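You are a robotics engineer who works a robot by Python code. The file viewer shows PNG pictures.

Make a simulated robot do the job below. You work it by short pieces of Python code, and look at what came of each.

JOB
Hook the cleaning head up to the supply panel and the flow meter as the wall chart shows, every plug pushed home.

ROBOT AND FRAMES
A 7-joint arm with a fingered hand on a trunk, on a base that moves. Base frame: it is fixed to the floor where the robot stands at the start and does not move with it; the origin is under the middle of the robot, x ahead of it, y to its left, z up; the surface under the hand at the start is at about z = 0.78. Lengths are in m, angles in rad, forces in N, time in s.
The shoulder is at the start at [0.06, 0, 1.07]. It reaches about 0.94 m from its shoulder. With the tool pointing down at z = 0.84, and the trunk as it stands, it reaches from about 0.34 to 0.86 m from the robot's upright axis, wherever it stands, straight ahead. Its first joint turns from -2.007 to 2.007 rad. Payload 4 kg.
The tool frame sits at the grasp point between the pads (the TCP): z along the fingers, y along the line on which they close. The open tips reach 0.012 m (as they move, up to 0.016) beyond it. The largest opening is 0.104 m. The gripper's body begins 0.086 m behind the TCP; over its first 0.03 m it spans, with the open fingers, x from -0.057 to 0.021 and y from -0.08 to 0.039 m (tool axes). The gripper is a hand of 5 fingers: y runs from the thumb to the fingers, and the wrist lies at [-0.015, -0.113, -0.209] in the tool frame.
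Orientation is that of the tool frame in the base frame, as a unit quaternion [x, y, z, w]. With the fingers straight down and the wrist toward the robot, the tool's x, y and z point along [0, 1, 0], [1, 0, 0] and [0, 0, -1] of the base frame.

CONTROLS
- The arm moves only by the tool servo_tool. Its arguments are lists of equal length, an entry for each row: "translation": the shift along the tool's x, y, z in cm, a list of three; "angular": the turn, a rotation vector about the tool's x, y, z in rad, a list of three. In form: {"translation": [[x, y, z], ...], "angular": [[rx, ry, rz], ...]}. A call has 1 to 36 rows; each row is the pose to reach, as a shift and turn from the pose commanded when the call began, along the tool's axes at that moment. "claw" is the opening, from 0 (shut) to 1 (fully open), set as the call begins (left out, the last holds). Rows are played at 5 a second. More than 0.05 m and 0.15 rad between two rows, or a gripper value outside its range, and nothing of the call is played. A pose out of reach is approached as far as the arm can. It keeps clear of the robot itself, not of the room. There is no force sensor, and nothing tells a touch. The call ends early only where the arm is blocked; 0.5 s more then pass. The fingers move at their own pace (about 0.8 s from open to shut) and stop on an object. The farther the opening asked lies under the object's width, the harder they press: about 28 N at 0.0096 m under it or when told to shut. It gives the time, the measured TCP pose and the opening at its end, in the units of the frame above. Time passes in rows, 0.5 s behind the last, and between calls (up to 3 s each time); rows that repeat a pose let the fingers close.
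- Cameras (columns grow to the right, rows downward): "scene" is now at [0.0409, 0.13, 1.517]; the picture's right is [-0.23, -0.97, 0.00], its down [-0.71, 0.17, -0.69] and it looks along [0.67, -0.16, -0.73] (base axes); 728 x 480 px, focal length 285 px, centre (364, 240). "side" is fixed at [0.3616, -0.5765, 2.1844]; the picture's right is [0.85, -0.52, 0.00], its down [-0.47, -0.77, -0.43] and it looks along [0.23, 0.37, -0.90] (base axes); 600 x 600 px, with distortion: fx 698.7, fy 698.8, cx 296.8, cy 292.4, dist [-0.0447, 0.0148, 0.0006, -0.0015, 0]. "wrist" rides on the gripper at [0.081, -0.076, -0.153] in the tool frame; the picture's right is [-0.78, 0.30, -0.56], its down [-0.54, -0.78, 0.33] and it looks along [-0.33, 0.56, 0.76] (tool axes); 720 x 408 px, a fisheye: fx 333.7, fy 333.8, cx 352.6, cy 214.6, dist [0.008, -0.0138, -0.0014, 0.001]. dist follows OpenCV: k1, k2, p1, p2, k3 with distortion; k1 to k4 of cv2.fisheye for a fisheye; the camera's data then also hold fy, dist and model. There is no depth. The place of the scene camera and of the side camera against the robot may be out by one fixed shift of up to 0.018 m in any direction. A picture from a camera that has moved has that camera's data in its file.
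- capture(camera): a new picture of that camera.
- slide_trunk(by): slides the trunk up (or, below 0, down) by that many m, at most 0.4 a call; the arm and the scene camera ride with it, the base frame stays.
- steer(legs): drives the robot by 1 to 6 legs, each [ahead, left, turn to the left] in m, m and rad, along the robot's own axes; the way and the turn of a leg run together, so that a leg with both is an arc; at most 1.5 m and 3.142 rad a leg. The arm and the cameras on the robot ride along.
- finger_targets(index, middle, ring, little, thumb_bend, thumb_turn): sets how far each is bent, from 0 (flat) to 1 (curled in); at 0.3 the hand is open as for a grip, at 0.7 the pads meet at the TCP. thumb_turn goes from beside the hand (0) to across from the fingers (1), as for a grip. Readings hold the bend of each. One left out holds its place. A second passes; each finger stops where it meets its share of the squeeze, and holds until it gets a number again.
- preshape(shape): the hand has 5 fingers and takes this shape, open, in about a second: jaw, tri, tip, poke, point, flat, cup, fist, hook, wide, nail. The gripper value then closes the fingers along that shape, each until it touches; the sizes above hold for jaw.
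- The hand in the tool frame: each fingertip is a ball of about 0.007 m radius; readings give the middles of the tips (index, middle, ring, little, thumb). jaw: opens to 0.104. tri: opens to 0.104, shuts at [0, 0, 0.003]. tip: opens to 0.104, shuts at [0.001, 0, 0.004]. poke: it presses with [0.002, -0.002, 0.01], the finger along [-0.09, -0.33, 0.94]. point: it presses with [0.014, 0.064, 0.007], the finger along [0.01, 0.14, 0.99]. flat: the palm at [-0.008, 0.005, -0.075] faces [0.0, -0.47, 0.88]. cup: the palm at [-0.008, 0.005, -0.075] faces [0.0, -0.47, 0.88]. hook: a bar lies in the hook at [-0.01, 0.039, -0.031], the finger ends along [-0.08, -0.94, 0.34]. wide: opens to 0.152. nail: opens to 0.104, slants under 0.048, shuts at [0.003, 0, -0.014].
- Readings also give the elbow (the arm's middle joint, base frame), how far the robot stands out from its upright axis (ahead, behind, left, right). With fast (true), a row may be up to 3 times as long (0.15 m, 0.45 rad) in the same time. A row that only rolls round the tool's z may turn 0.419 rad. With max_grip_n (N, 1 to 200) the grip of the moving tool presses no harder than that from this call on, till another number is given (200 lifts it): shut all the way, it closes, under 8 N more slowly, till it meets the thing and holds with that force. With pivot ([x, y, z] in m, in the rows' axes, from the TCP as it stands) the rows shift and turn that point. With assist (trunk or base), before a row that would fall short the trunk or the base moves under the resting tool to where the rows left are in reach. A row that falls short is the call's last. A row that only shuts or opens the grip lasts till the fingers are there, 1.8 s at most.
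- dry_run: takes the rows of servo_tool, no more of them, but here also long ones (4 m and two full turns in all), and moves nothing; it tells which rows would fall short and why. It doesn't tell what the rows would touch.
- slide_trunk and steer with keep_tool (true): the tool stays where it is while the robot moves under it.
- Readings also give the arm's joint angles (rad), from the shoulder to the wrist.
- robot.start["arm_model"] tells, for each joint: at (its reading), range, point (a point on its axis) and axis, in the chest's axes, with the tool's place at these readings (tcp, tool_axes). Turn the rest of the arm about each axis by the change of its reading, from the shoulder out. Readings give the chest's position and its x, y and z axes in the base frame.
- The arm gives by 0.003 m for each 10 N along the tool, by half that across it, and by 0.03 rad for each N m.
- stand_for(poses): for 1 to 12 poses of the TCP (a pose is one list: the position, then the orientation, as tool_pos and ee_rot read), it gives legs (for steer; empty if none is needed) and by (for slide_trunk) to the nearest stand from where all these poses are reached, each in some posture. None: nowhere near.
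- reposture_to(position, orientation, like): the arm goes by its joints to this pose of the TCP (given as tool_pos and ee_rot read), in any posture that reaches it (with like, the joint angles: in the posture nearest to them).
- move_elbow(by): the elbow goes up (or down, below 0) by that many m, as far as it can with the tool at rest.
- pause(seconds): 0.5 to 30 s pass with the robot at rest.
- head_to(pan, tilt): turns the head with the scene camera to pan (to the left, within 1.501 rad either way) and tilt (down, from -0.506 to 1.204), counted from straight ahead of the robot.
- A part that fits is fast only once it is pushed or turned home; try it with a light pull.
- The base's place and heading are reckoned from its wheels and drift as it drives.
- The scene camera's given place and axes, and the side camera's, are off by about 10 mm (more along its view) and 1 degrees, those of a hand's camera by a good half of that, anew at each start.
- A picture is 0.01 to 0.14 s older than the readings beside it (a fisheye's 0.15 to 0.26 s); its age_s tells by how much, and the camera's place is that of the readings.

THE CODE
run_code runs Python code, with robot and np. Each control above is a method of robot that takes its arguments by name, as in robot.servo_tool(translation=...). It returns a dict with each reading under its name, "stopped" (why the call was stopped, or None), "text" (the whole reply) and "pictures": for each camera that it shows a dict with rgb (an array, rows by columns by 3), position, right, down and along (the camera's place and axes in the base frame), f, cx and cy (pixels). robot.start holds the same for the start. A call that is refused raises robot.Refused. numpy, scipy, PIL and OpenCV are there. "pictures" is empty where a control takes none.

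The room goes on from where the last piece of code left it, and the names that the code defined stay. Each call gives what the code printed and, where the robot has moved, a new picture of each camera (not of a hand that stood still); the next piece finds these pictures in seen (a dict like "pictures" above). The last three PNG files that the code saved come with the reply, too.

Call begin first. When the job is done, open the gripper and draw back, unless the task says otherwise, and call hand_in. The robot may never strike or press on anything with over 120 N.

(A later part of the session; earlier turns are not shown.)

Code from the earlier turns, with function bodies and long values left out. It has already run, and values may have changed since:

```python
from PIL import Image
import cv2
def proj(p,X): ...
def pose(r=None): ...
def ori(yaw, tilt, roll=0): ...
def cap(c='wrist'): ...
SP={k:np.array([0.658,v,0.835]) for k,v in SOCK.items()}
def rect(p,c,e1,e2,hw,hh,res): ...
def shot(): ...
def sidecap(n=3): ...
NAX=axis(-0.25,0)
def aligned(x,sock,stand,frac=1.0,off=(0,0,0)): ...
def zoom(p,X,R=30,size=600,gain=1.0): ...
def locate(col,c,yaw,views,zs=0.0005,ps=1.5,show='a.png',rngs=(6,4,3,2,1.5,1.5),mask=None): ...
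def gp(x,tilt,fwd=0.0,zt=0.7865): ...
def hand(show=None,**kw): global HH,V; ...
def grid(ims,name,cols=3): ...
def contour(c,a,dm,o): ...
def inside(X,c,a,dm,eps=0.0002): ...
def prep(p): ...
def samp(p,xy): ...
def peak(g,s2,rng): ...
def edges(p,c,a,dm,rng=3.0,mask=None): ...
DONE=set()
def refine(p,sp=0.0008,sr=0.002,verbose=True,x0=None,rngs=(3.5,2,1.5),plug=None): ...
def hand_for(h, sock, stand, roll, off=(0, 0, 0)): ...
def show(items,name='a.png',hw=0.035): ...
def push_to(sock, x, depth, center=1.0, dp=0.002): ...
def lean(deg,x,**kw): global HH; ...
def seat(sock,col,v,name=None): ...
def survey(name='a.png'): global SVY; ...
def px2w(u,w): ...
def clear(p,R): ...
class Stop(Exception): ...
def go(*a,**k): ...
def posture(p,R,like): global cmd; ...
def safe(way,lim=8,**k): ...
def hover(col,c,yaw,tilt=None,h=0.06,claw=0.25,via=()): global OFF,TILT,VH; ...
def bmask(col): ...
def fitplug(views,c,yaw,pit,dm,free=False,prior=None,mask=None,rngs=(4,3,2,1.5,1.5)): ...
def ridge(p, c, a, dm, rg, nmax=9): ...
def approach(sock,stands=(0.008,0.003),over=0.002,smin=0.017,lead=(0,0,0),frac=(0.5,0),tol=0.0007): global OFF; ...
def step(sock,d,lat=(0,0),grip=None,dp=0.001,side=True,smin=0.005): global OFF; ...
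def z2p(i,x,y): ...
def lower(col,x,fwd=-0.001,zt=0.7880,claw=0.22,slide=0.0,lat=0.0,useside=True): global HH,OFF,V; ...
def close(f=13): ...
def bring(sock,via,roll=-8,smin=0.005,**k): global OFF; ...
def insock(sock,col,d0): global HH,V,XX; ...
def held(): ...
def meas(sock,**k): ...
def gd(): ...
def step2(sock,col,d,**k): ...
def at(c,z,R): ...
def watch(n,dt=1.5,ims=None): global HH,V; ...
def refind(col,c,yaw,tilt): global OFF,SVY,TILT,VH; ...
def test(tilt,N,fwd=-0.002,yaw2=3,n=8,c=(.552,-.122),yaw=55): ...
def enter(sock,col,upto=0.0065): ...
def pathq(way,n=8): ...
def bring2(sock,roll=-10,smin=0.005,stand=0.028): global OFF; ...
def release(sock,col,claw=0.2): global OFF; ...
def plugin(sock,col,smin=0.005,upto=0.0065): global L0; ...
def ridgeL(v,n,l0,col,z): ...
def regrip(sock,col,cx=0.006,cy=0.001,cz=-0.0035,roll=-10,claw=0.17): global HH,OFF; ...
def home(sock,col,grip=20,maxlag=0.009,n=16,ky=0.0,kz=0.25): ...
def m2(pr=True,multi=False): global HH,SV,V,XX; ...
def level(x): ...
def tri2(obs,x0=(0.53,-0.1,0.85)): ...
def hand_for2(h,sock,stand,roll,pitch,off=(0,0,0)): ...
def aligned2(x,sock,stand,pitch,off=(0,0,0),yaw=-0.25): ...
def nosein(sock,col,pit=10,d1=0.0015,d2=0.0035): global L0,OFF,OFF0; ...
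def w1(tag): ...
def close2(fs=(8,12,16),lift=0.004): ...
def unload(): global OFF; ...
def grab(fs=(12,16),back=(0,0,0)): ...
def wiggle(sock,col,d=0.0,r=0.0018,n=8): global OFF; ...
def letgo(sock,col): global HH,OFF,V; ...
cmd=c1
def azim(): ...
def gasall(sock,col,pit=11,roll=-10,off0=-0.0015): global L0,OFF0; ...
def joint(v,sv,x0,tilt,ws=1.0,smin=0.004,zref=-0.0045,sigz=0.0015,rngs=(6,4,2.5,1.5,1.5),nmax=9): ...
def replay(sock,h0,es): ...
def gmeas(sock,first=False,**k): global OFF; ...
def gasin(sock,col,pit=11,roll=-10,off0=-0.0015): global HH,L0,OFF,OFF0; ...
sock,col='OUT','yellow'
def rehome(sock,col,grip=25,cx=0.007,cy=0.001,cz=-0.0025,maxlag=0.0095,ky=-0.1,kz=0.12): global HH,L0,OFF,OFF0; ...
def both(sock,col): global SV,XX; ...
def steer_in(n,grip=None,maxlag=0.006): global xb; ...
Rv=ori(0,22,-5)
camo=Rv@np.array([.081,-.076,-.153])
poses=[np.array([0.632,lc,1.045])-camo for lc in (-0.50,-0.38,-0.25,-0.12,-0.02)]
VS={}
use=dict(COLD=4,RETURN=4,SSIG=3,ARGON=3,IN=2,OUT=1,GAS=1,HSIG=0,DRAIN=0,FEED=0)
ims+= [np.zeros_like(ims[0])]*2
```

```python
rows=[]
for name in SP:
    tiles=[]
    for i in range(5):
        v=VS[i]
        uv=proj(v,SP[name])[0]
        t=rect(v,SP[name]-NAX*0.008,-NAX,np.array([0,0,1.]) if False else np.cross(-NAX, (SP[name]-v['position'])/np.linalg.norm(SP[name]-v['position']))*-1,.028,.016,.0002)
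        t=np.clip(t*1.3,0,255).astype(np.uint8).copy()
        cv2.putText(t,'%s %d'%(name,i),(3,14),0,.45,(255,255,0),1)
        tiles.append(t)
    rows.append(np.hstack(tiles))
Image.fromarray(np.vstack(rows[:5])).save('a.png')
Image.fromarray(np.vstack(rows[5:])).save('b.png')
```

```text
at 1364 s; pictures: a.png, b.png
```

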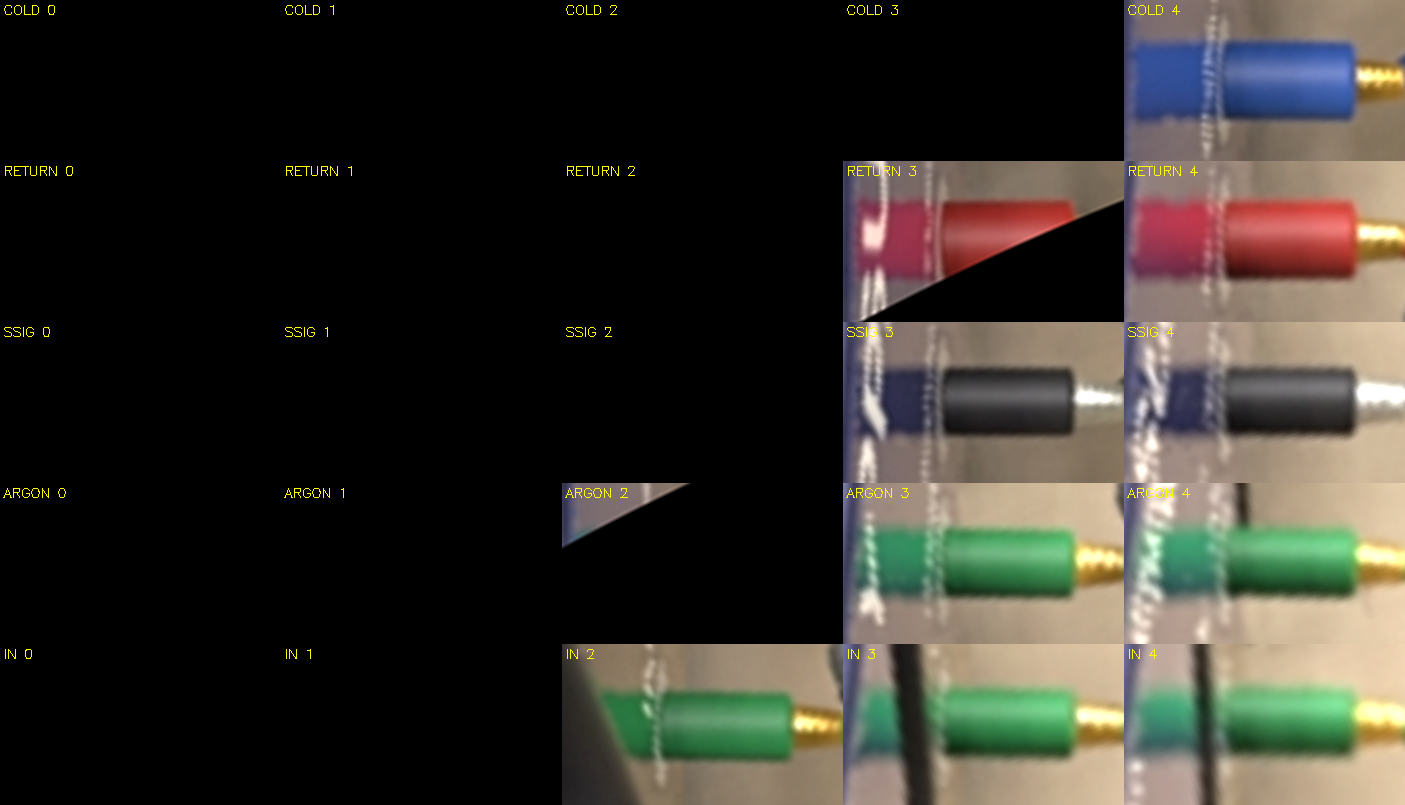

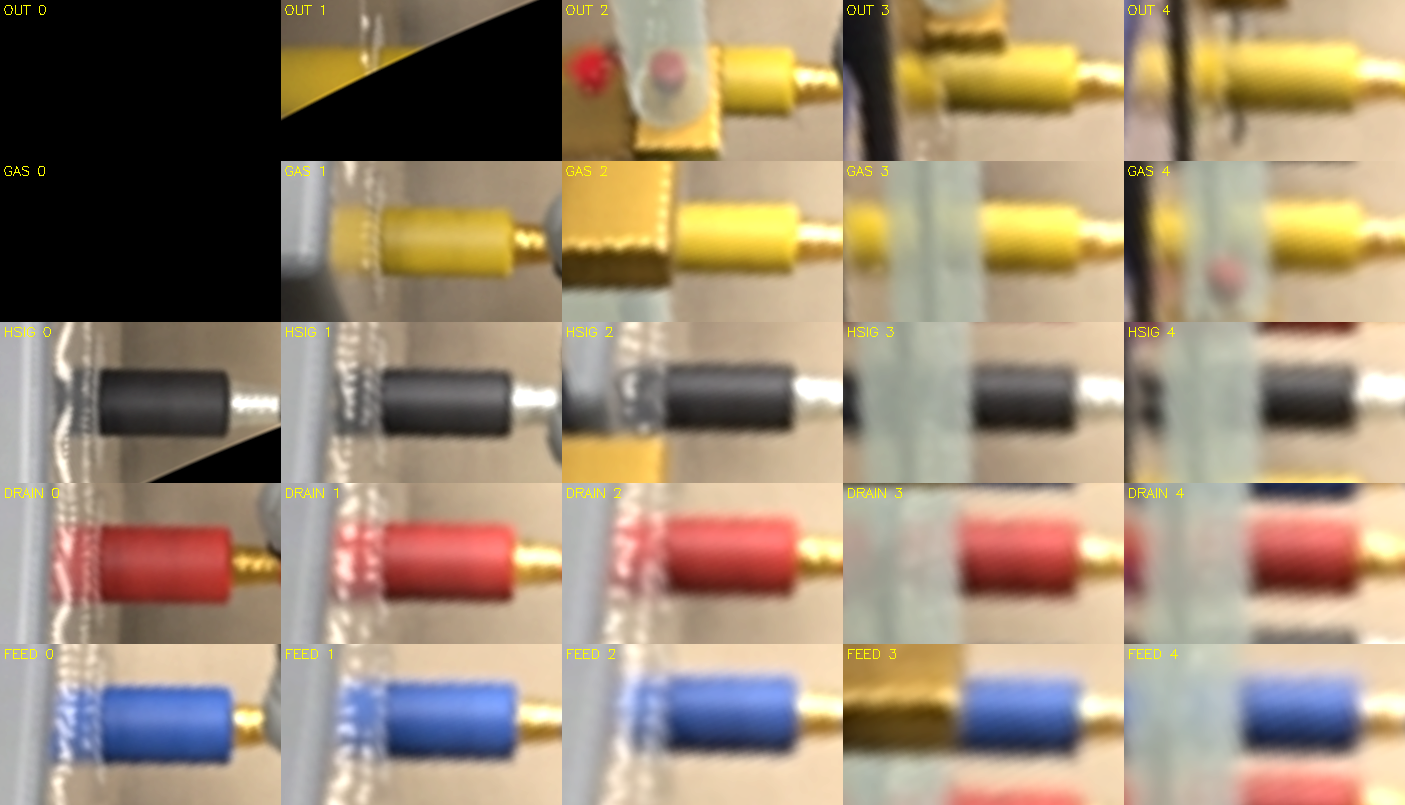

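```python
r=safe([(cmd[0]+np.array([-.04,0,.05]),None),(np.array([.53,-.14,0.98]),ori(5,28))],max_grip_n=200,dp=0.03,hold=1)
print(r['text'][:400])
r=safe([(np.array([.46,-.25,1.0]),ori(20,40))],claw=1.0,dp=0.03,hold=3)
print(r['text'][:600])
survey('c.png')
```

```text
at [ 0.5307 -0.1398  0.9802] err mm [0.7 0.2 0.2] deg [ 0.14 -0.09  0.3 ] gap 0.0232 q [-0.007, 0.911, 0.735, 1.869, 1.59, -1.318, 0.126]
clock: 1366.0
tool_pos: [0.5452, 0.0627, 0.9802]
ee_rot: [0.944, 0.223, 0.236, -0.057]
finger_gap: 0.0232
shape: tip
bend: [0.62, 0.93, 0.95, 0.96, 0.62, 1.0]
fingertips: [[0.0004, 0.0164, 0.0043], [-0.0073, -0.0033, -0.0466], [-0.0252, -0.0068, -0.0558], [-0.0366, -0.0079, -0.0622], [0.0004, -0.0178, 0.0039]]
joint angles: [-0.007, 0.911, 0.735, 1.869, 1.59, -1.318, 0.126]
elbow: [0.4061, -0.1235
at [ 0.4608 -0.2499  0.999 ] err mm [ 0.8  0.1 -1. ] deg [0.16 0.06 0.4 ] gap 0.1036 q [0.29, 0.679, 0.613, 2.442, 0.904, -1.1, 0.553]
clock: 1367.7
tool_pos: [0.5201, -0.0653, 0.999]
ee_rot: [0.878, 0.334, 0.319, -0.123]
finger_gap: 0.1036
shape: tip
bend: [0.3, 0.93, 0.95, 0.96, 0.33, 0.97]
fingertips: [[0.0001, 0.0577, 0.0022], [-0.0073, -0.0033, -0.0466], [-0.0252, -0.0068, -0.0558], [-0.0366, -0.0079, -0.0622], [-0.0003, -0.0605, 0.0014]]
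joint angles: [0.29, 0.679, 0.613, 2.442, 0.904, -1.1, 0.553]
elbow: [0.3659, -0.2066, 1.4749]
joints allow a turn about the tool's z of: [4.887, -6.283]
trunk travel left (down, up): [-0.783, 0.207]
robot x, y, heading: [0.0936, -0.2467, 0.366]
stands out: [0.494, 0.276, 0.276, 0.276]
at 1368 s; pictures: scene, wrist, side, c.png
```

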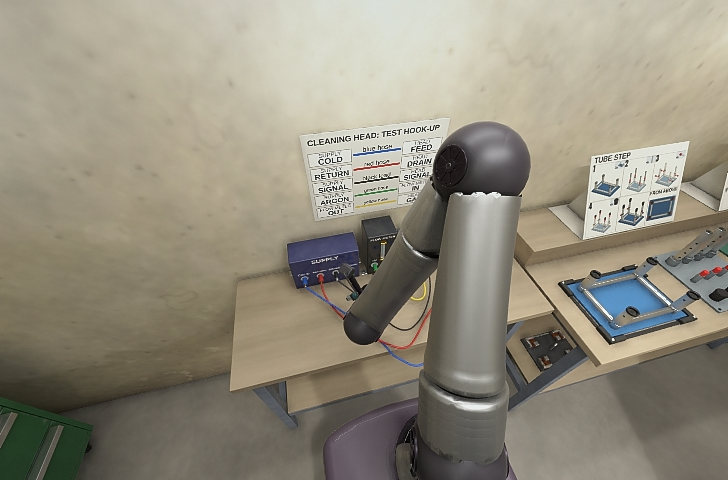

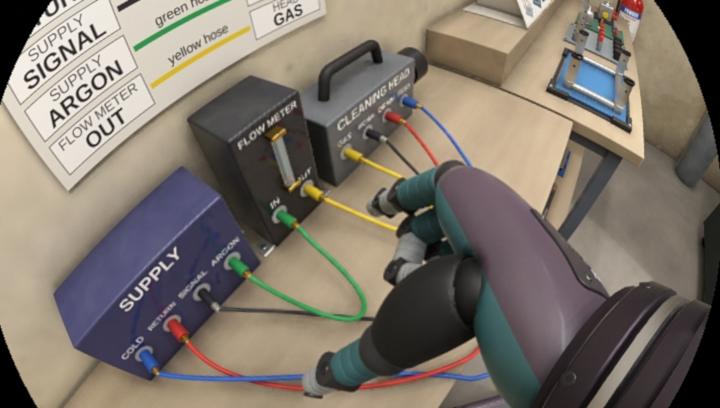

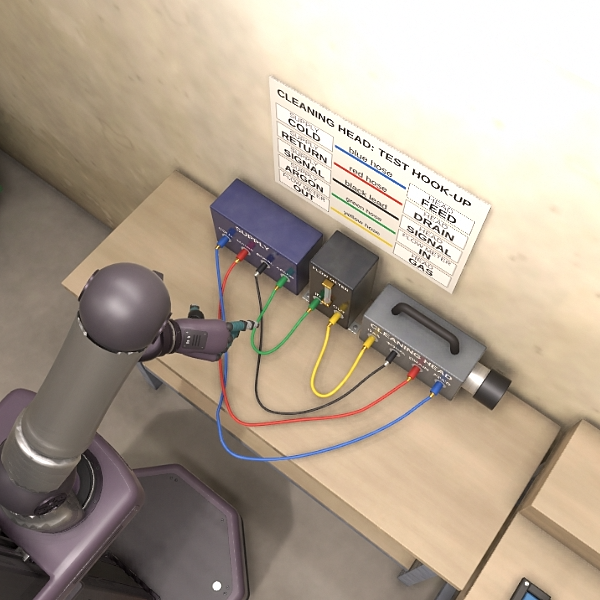

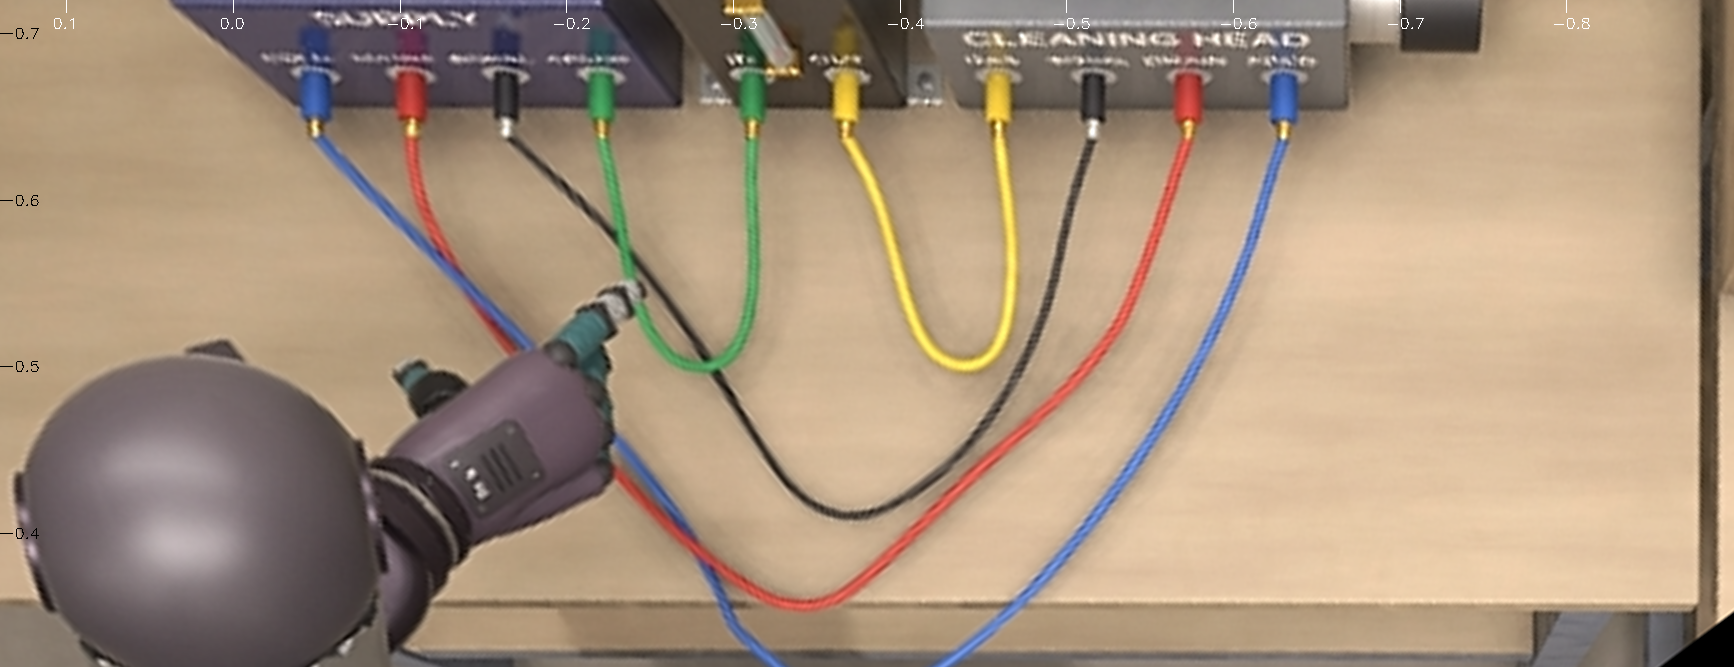

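```python
r=robot.pause(seconds=5)
survey('c.png')
p=robot.capture(camera='side')['pictures']['side']['rgb']
Image.fromarray(p[60:480,180:540]).resize((1080,1260),Image.LANCZOS).save('a.png')
```

```text
at 1373 s; pictures: scene, wrist, side, c.png, a.png
```

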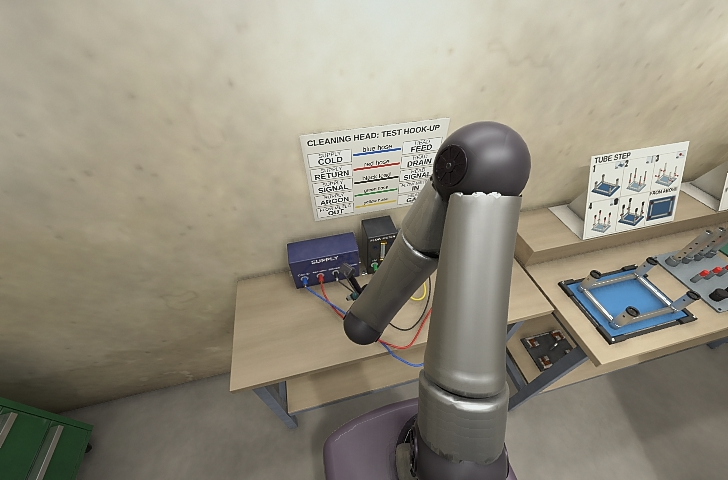

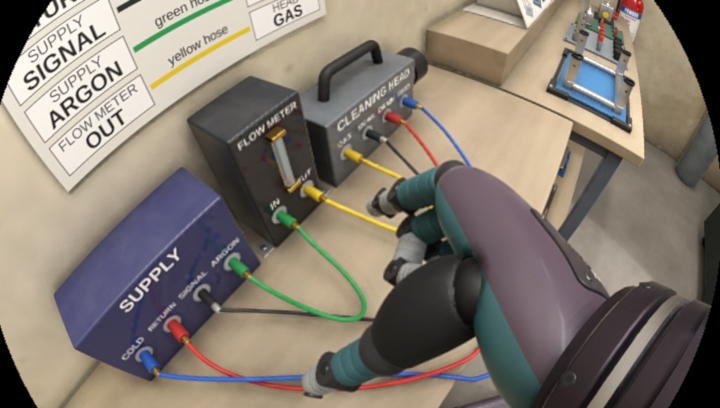

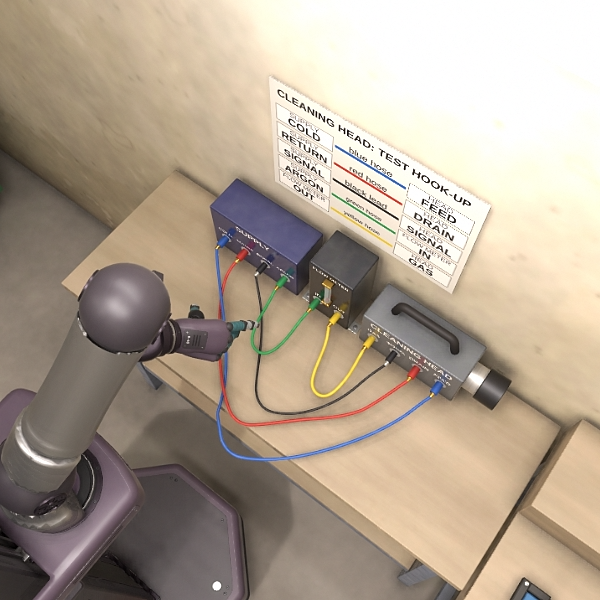

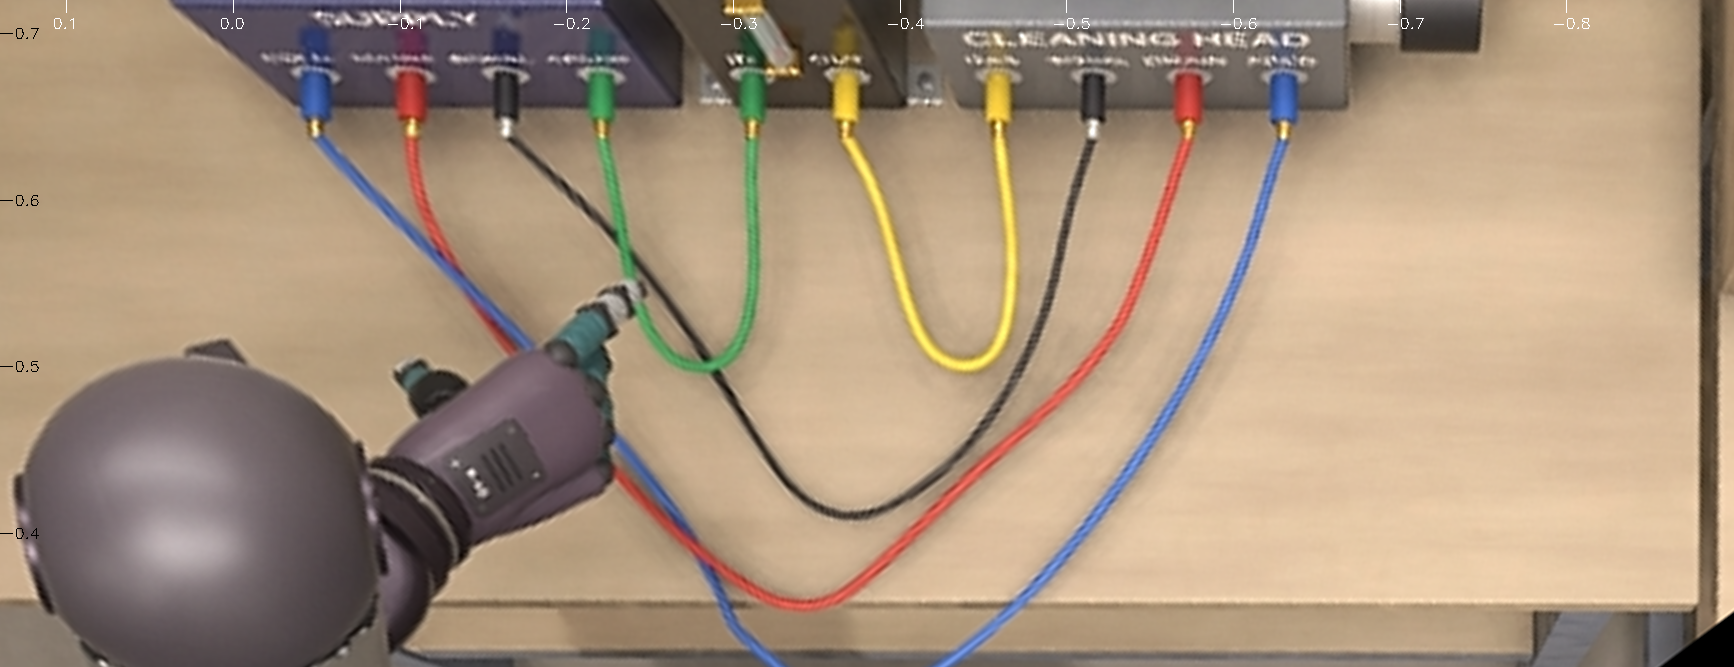

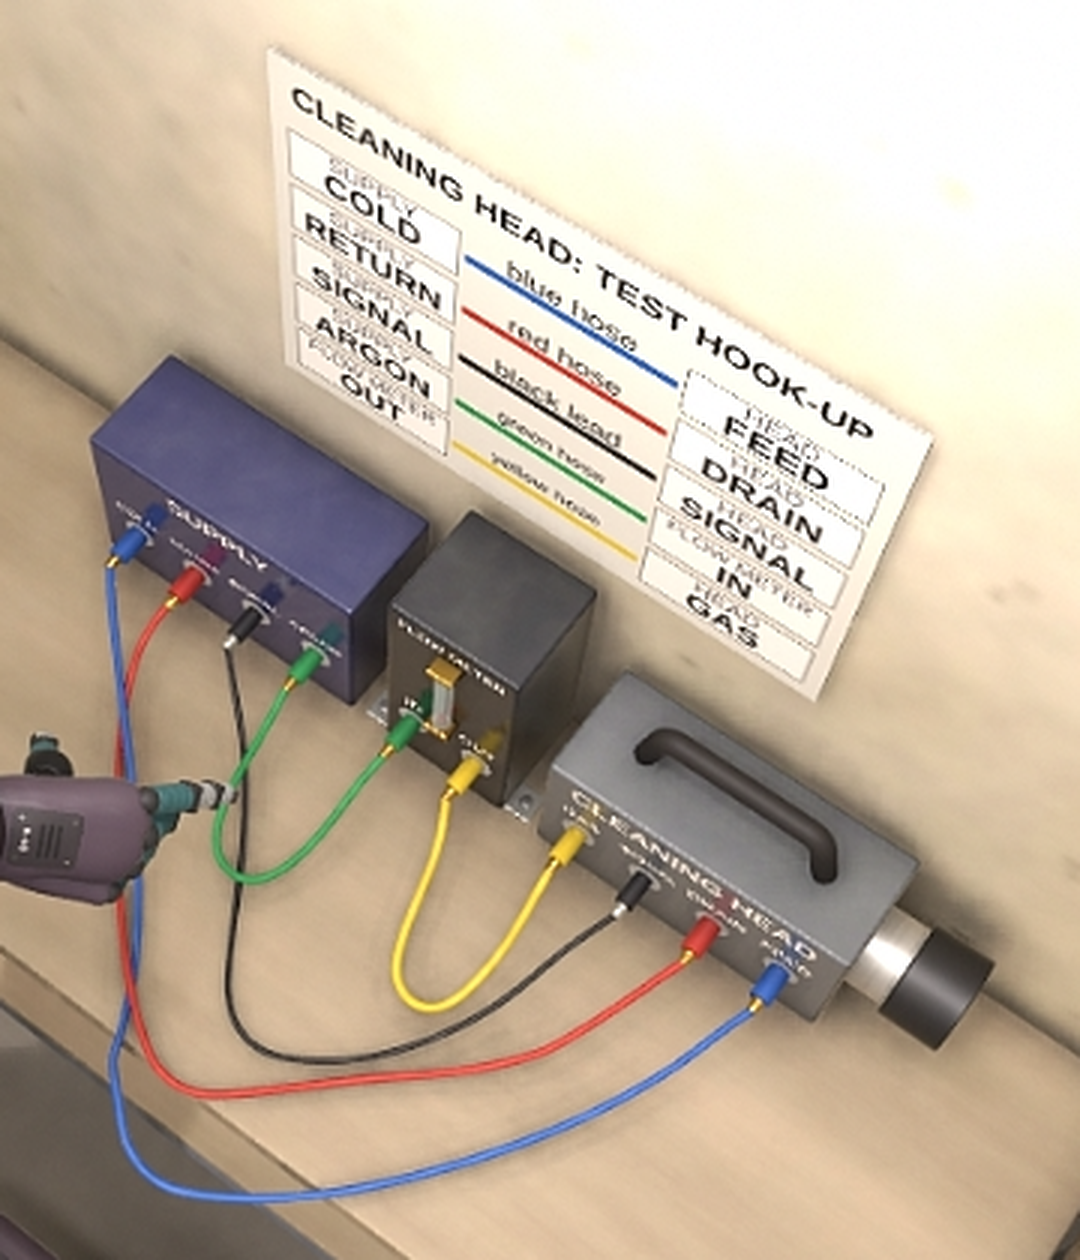

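Request:
hand_in()

```text
Handed in.
```

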